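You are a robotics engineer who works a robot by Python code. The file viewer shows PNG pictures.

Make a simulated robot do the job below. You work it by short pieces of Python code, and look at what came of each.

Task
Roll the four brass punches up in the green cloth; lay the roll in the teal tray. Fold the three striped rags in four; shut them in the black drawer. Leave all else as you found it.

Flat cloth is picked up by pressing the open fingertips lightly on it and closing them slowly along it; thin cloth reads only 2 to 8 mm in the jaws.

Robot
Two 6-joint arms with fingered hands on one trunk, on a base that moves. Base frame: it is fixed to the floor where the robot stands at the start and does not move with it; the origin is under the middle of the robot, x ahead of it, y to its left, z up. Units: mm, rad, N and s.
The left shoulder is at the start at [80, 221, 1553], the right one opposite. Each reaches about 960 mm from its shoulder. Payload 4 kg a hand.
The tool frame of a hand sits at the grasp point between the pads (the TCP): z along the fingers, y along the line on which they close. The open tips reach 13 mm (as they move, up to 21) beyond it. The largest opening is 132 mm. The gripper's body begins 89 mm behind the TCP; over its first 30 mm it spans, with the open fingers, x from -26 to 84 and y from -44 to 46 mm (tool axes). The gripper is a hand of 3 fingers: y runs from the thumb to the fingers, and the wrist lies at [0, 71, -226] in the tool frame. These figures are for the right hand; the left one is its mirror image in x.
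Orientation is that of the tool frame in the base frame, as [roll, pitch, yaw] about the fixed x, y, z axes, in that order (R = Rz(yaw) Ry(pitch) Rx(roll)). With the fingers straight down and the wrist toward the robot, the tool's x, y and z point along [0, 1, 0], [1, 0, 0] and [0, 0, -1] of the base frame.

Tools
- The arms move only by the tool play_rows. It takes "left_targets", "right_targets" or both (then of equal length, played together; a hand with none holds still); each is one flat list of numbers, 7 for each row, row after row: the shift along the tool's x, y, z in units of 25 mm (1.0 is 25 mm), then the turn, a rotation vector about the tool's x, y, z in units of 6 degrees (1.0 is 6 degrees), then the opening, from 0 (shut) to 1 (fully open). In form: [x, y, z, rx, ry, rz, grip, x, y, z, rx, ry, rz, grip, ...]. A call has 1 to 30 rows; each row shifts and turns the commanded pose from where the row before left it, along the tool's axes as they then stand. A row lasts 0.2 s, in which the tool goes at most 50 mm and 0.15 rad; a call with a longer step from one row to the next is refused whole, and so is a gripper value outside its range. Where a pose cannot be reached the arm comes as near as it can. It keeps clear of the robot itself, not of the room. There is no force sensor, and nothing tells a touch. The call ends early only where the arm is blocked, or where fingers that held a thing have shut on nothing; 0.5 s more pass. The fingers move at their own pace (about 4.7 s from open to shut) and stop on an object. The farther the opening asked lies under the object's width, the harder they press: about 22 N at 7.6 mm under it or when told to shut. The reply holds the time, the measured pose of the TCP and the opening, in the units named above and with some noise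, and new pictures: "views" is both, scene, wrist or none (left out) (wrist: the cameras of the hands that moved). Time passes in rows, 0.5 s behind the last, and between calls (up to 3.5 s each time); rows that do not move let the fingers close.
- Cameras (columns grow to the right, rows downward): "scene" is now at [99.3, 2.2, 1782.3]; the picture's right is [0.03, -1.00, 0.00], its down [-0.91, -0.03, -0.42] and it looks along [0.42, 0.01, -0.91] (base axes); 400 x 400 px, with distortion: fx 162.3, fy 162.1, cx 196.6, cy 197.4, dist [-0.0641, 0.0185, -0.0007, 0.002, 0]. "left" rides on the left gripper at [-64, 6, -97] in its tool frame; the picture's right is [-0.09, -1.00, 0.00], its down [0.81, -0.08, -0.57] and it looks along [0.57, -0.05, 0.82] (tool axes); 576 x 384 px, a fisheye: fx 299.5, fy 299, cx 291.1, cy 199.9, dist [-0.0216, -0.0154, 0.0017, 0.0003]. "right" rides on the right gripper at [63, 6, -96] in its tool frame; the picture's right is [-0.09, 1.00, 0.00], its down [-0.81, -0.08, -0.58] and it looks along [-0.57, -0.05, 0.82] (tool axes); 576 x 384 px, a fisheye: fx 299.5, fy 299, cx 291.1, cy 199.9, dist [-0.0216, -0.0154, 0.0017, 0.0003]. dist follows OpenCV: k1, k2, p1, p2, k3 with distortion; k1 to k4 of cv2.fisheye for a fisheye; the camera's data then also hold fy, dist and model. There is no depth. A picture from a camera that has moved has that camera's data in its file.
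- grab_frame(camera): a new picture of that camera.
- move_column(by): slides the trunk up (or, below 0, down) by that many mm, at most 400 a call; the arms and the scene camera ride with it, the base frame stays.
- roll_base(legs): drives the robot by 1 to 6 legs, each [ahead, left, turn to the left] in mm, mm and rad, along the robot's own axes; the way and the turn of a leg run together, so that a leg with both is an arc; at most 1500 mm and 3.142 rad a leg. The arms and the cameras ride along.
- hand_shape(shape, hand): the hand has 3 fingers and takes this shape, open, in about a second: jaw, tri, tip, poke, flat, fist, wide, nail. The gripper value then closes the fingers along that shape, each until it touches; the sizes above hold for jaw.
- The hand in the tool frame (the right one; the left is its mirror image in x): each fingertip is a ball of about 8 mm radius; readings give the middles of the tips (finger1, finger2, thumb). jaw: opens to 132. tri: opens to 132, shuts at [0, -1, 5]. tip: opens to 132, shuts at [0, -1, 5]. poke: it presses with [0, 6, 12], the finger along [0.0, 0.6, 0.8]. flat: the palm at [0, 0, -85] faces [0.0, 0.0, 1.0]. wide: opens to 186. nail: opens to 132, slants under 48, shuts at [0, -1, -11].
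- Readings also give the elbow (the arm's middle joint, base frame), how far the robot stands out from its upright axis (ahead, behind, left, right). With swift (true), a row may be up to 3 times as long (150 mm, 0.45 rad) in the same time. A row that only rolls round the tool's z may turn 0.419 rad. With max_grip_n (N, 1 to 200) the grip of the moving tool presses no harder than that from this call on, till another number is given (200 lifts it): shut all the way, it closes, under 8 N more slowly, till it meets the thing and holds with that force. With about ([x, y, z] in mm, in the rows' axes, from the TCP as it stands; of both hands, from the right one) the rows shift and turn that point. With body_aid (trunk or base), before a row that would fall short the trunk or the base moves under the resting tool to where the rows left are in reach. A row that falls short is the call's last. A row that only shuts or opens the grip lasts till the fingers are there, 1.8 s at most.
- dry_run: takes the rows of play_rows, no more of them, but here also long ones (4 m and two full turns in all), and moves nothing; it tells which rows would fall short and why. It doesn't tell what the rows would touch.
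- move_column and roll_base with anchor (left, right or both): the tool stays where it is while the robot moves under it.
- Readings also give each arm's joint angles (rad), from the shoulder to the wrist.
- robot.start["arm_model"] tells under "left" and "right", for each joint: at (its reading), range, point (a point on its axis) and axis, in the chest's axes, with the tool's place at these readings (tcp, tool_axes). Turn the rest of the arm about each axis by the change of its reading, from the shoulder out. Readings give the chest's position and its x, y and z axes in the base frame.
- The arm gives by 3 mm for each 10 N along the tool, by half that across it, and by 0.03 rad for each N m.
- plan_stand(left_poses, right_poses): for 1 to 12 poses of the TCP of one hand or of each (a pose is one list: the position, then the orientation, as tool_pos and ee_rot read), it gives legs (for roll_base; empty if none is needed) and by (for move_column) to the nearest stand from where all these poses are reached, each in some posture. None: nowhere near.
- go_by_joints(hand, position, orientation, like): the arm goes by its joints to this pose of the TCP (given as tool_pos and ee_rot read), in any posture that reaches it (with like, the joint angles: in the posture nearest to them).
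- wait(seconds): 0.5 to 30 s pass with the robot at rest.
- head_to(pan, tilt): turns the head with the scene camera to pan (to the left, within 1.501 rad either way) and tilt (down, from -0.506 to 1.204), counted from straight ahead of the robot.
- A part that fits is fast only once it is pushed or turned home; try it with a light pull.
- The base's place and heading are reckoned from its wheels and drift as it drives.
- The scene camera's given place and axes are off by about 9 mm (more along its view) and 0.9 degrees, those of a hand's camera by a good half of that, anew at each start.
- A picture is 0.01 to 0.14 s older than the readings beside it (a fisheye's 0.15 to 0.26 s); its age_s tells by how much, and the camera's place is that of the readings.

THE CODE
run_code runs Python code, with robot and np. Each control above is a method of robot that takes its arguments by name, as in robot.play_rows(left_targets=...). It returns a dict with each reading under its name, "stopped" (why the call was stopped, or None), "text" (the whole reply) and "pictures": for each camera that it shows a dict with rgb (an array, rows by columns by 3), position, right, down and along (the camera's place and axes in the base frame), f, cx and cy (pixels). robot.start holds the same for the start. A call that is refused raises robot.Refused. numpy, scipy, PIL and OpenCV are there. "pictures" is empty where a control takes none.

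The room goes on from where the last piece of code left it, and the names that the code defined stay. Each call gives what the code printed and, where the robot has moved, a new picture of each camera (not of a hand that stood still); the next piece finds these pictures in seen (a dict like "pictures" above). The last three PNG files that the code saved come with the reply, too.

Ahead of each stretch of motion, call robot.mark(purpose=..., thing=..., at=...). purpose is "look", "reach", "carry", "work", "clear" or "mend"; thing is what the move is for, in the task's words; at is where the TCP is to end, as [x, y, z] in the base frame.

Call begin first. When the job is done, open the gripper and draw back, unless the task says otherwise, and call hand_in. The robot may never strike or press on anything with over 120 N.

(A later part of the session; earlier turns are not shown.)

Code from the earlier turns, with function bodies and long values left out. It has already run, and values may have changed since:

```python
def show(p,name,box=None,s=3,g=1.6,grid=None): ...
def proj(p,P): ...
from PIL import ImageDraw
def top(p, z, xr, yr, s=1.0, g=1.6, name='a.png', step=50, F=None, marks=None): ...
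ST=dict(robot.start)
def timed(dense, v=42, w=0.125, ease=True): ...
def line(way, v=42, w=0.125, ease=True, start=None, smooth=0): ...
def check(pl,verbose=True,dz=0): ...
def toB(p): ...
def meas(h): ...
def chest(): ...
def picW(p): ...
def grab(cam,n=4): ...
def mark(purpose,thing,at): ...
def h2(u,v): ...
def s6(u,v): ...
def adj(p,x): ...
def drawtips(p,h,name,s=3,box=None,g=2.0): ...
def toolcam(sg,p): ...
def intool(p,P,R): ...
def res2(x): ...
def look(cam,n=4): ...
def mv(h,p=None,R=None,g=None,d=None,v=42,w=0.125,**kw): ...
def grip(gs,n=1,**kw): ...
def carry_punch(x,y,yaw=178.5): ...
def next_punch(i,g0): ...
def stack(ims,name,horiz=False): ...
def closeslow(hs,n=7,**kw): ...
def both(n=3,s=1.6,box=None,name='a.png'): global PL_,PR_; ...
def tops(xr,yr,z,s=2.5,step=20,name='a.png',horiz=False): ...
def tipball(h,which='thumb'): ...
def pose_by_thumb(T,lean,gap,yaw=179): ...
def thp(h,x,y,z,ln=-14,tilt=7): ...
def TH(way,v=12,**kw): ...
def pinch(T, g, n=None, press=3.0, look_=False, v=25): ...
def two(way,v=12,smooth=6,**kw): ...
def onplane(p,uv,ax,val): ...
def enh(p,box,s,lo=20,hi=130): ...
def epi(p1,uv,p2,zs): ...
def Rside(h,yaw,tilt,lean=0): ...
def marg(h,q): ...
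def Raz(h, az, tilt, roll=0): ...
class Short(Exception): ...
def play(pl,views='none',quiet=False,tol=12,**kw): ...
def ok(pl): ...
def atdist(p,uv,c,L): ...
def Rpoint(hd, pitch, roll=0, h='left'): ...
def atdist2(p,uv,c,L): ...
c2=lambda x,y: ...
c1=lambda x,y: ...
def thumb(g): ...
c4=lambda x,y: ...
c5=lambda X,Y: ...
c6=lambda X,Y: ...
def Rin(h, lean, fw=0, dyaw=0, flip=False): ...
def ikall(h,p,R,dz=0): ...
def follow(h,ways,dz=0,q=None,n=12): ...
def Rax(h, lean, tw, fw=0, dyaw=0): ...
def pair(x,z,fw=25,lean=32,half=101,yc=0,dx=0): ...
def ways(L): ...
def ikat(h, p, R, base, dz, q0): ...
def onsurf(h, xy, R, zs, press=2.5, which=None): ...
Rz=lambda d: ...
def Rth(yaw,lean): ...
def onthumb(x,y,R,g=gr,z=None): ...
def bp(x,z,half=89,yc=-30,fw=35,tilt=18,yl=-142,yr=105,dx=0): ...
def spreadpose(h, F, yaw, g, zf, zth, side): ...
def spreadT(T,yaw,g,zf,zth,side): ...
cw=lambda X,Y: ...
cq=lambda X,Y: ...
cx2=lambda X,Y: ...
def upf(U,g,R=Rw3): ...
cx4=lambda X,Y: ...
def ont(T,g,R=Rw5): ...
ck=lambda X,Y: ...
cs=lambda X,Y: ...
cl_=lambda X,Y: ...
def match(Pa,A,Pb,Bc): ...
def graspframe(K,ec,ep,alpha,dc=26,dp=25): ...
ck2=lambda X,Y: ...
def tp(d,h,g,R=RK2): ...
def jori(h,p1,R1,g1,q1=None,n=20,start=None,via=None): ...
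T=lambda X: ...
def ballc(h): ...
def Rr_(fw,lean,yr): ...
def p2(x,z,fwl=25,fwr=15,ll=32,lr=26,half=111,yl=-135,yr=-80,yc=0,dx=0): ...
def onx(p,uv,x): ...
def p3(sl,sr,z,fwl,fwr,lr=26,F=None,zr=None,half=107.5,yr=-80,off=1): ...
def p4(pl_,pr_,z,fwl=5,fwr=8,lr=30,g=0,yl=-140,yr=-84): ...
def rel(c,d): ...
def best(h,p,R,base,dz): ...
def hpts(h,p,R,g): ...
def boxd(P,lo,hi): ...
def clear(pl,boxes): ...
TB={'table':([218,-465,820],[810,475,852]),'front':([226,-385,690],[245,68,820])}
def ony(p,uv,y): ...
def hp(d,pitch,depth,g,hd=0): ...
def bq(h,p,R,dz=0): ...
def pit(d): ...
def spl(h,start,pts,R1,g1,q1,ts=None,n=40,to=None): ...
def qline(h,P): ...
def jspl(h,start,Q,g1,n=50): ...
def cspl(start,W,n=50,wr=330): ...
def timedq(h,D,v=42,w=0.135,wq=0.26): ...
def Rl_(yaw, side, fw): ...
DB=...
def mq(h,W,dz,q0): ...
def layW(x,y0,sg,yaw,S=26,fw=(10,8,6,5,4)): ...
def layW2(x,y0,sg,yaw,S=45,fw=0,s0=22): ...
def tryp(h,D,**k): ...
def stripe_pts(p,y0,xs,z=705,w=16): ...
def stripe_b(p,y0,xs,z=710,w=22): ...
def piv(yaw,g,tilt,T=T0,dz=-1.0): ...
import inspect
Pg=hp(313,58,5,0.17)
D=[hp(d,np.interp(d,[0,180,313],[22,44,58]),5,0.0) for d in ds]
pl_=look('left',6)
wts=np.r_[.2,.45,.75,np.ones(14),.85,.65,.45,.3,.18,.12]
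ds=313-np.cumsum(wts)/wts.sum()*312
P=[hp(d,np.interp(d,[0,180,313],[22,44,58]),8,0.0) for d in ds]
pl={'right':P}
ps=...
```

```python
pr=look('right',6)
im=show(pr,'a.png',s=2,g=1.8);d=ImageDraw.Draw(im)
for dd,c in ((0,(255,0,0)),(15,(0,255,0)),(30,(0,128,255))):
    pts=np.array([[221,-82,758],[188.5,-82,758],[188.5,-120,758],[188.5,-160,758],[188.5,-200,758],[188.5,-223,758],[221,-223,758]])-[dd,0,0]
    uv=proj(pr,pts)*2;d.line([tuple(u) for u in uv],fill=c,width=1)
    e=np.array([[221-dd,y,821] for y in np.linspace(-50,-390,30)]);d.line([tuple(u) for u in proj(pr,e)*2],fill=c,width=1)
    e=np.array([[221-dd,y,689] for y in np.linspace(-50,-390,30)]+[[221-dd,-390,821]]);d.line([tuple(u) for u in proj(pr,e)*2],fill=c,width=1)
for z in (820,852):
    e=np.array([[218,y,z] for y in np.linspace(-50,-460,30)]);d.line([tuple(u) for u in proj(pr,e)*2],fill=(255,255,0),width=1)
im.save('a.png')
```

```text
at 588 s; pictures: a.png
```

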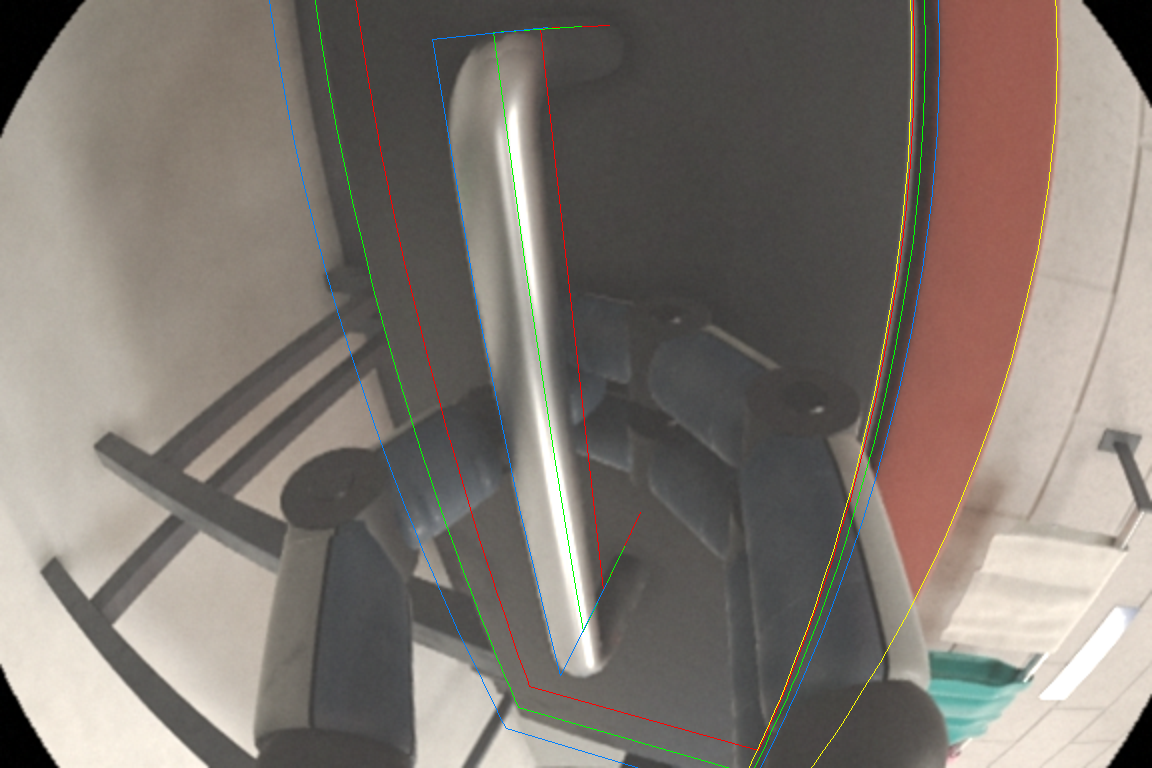

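```python
P=[hp(d,22,8,0.0) for d in (-3,-8,-12,-15,-17)]
pl={'right':P};check(pl);clear(pl,{'table':TB['table']})
if ok(pl):
    mark('work','black drawer',P[-1][0])
    try: play(pl)
    except Short as e: print('SHORT',e)
def ovl():
    pr=look('right',6)
    im=show(pr,'a.png',s=2,g=1.8);d=ImageDraw.Draw(im)
    for dd,c in ((0,(255,0,0)),(15,(0,255,0))):
        pts=np.array([[221,-82,758],[188.5,-82,758],[188.5,-120,758],[188.5,-160,758],[188.5,-200,758],[188.5,-223,758],[221,-223,758]])-[dd,0,0]
        uv=proj(pr,pts)*2;d.line([tuple(u) for u in uv],fill=c,width=1)
        e=np.array([[221-dd,y,689] for y in np.linspace(-50,-390,30)]+[[221-dd,-390,821]]);d.line([tuple(u) for u in proj(pr,e)*2],fill=c,width=1)
    for z in (820,852):
        e=np.array([[218,y,z] for y in np.linspace(-50,-460,30)]);d.line([tuple(u) for u in proj(pr,e)*2],fill=(255,255,0),width=1)
    im.save('a.png')
ovl()
```

```text
check right 5 rows margin 0.74 jump 0.03 bad [] qend [-0.48, -0.02, 0.0, 0.78, -0.62, -0.38, 1.01]
right table 14.9 row 4 part 3
left [170.3 230.4 959.7] err [ 0.3  0.4 -0.3] rot 0.4 gap 132.0 q [0.5, -0.11, 0.0, 1.75, 0.84, -1.91, 0.91]
right [ 209.9 -157.9  755. ] err [-3.1  0.2 -0. ] rot 0.3 gap 0.8 q [-0.48, -0.04, 0.0, 0.8, -0.61, -0.39, 1.01]
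t 589.7 chest z 1555.0 stopped None
at 590 s; pictures: scene, right, a.png
```

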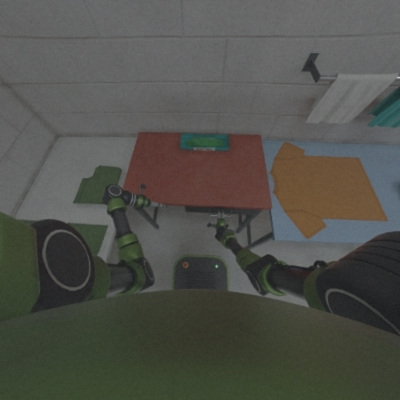

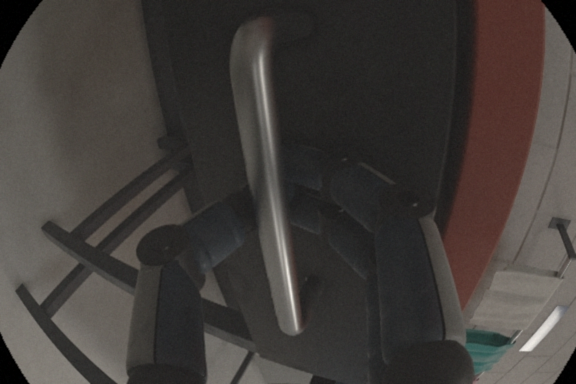

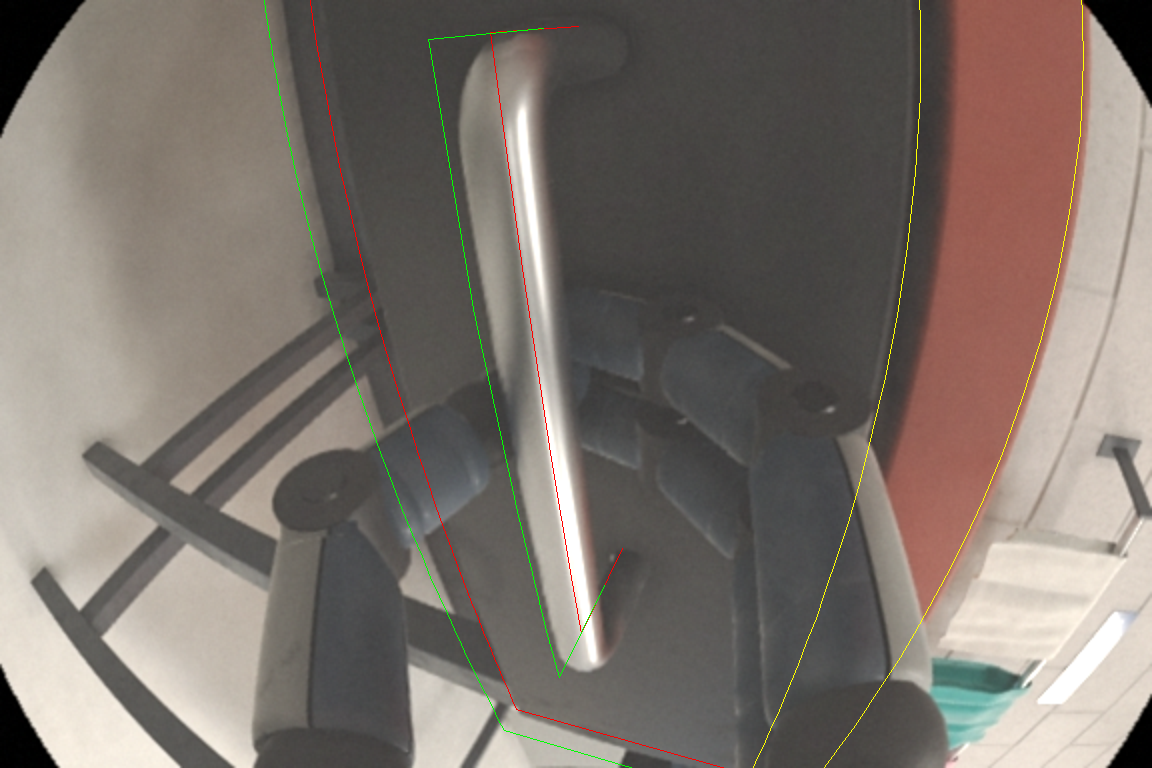

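```python
P=[hp(-6,22,8,0.04),hp(-1.5,22,9,0.09),hp(-1.5,22,9,0.22)]
st=P[-1]
Pe=(np.array([40,-240,880.]),Rpoint(0,45,75,'right'),1.0)
D=cspl(st,[hp(0,22,-18,0.23),hp(0,24,-60,0.4),Pe],n=60)
w=timed({'right':D},v=30)
pl={'right':P+w['right']+[Pe]}
# let the last row finish the opening
pl['right'][-2]=(Pe[0],Pe[1],0.8)
check(pl);clear({'right':pl['right'][2:]},{'table':TB['table'],'front':([221,-394,689],[240,72,821]),'bar':([183,-225,753],[194,-80,763])})
print([(np.round(r[0]).tolist(),round(r[2],2)) for r in pl['right']])
if ok(pl):
    mark('clear','black drawer',Pe[0])
    try: play(pl)
    except Short as e: print('SHORT',e)
    ovl()
    ps=look('scene',8);show(ps,'b.png',box=(110,120,310,280),s=5,g=1.5)
    pl_=look('left',6);show(pl_,'c.png',s=2,g=1.6)
```

```text
check right 13 rows margin 0.51 jump 0.20 bad [] qend [-0.39, -0.64, 0.0, 1.89, -0.21, -1.23, 0.27]
right table 24.6 row 0 part 3
right front 0.2 row 0 part 0
right bar 8.3 row 1 part 2
[([202.0, -158.0, 755.0], 0.04), ([198.0, -158.0, 755.0], 0.09), ([198.0, -158.0, 755.0], 0.22), ([185.0, -158.0, 760.0], np.float64(0.23)), ([157.0, -158.0, 771.0], np.float64(0.29)), ([131.0, -158.0, 784.0], np.float64(0.41)), ([108.0, -163.0, 801.0], np.float64(0.54)), ([87.0, -174.0, 818.0], np.float64(0.65)), ([69.0, -190.0, 835.0], np.float64(0.76)), ([55.0, -209.0, 853.0], np.float64(0.86)), ([44.0, -229.0, 871.0], np.float64(0.95)), ([40.0, -240.0, 880.0], 0.8), ([40.0, -240.0, 880.0], 1.0)]
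left [170.3 230.1 959.8] err [ 0.3  0.1 -0.2] rot 0.4 gap 132.0 q [0.5, -0.11, 0.0, 1.75, 0.84, -1.91, 0.91]
right [  39.4 -240.4  879.7] err [-0.6 -0.4 -0.3] rot 0.2 gap 130.9 q [-0.4, -0.65, 0.0, 1.89, -0.21, -1.23, 0.28]
t 593.4 chest z 1555.0 stopped None
at 593 s; pictures: scene, right, a.png, b.png, c.png
```

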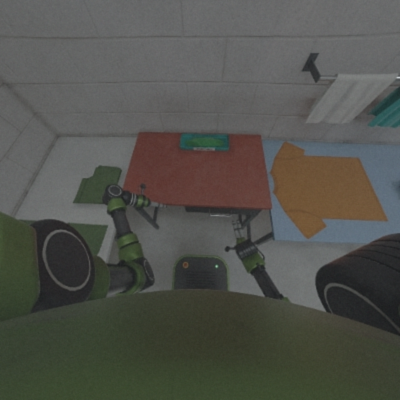

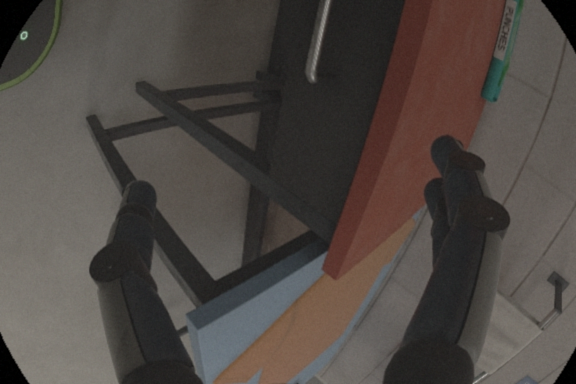

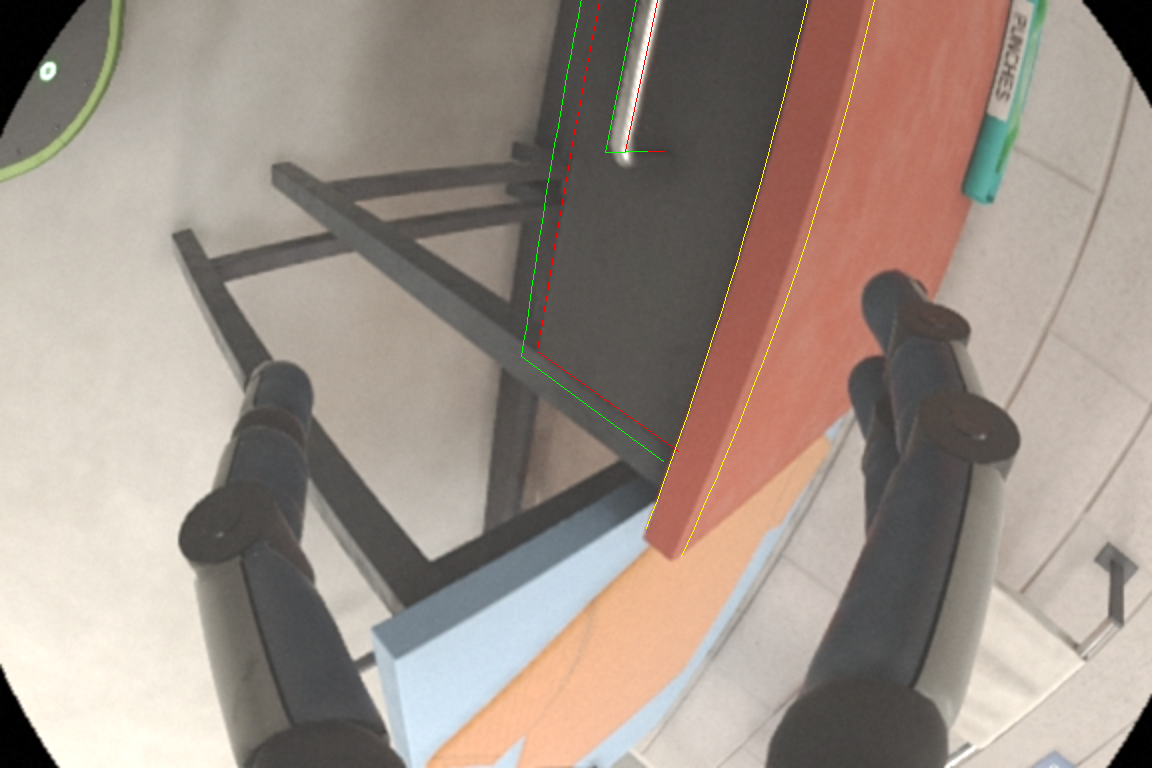

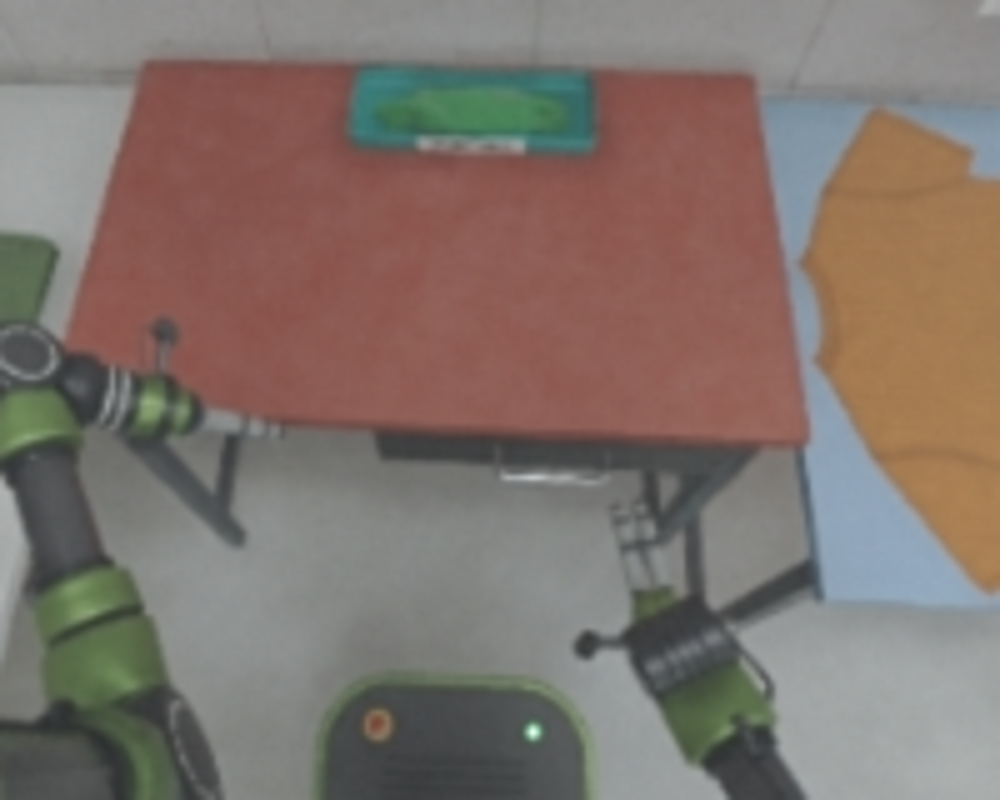

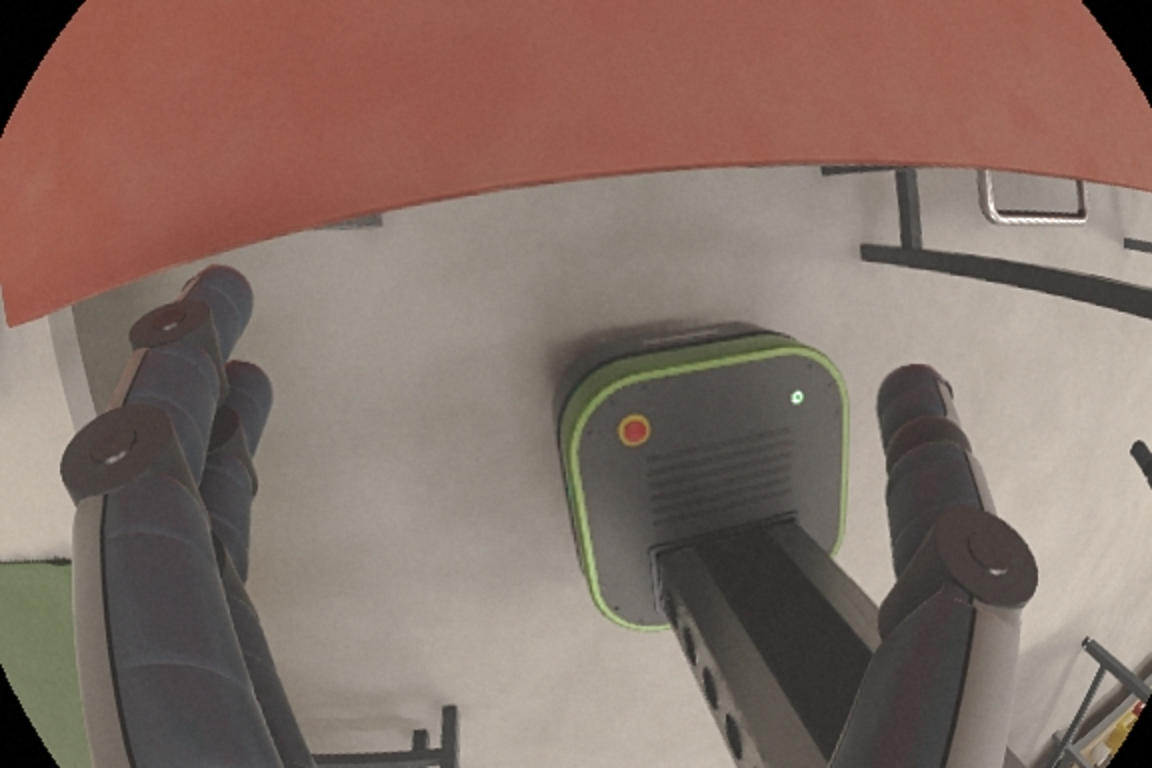

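```python
p0=robot.start['pictures']['scene']
a=show(p0,'a.png',s=2.5,g=1.4)
ps=look('scene',12);show(ps,'b.png',s=2.5,g=1.4)
show(ps,'c.png',box=(170,125,240,160),s=12,g=1.6)
```

```text
at 593 s; pictures: a.png, b.png, c.png
```

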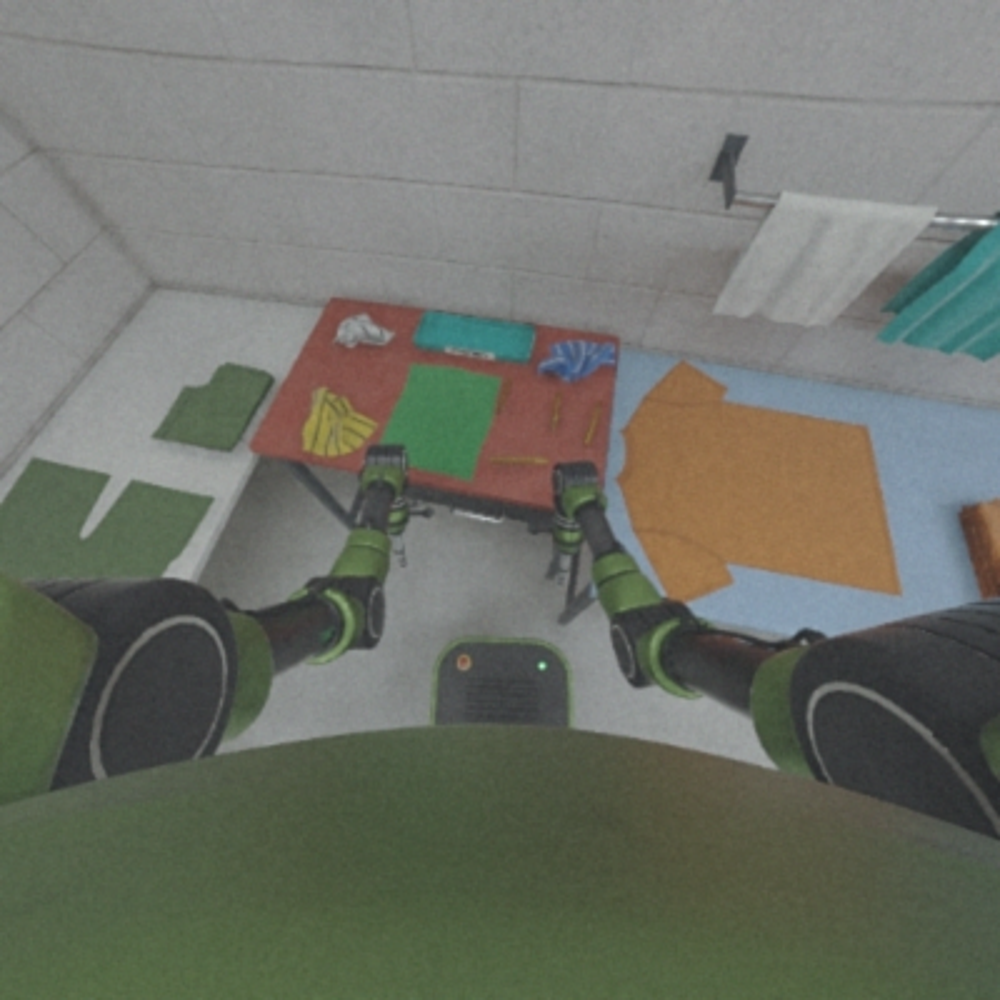

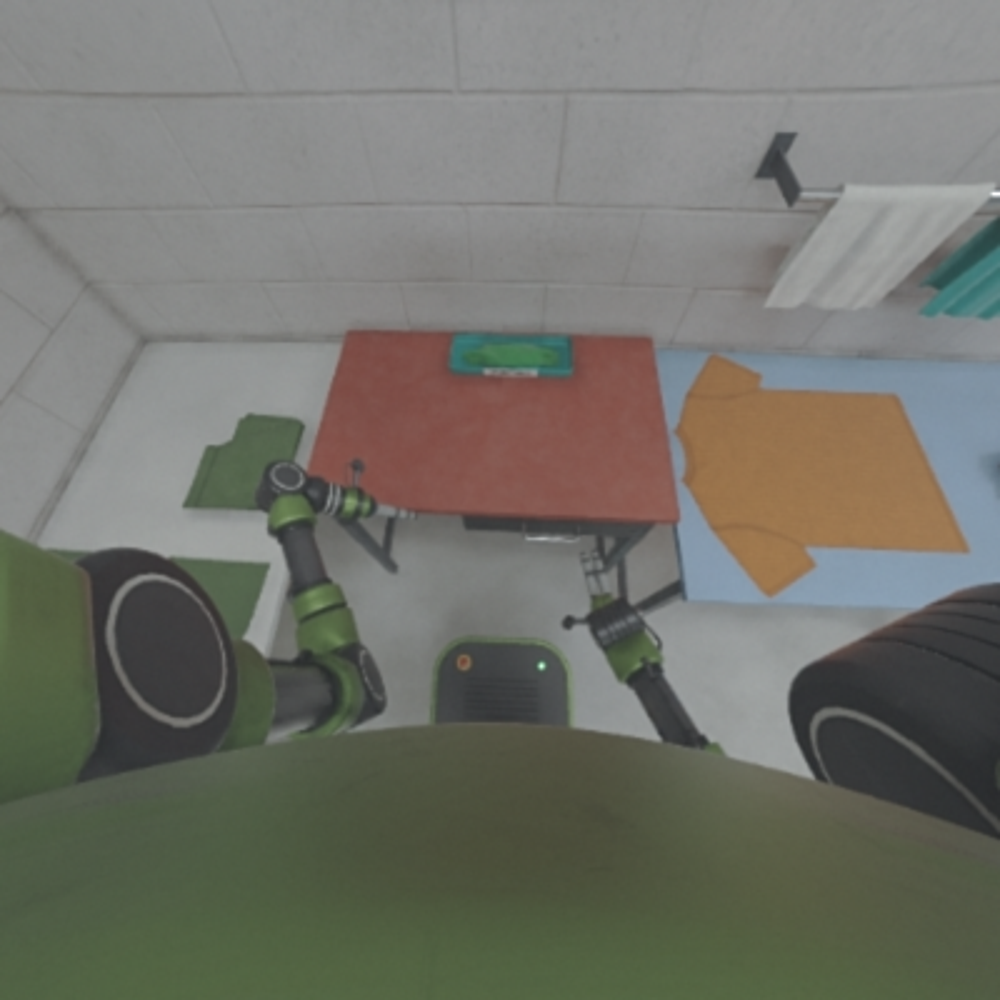

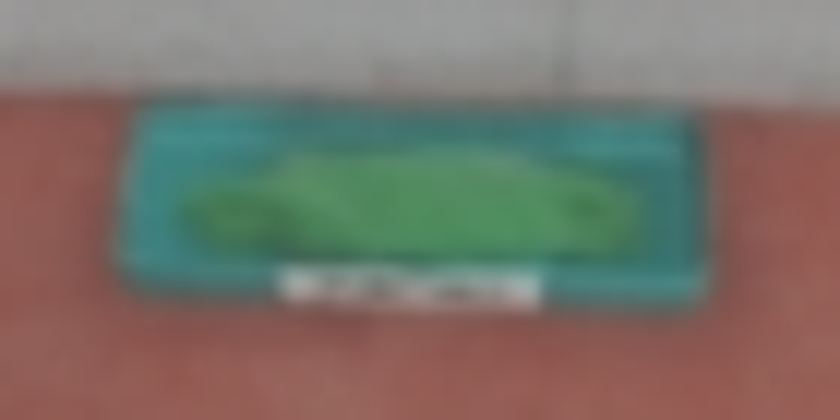

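Request:
hand_in()

```text
Handed in.
```

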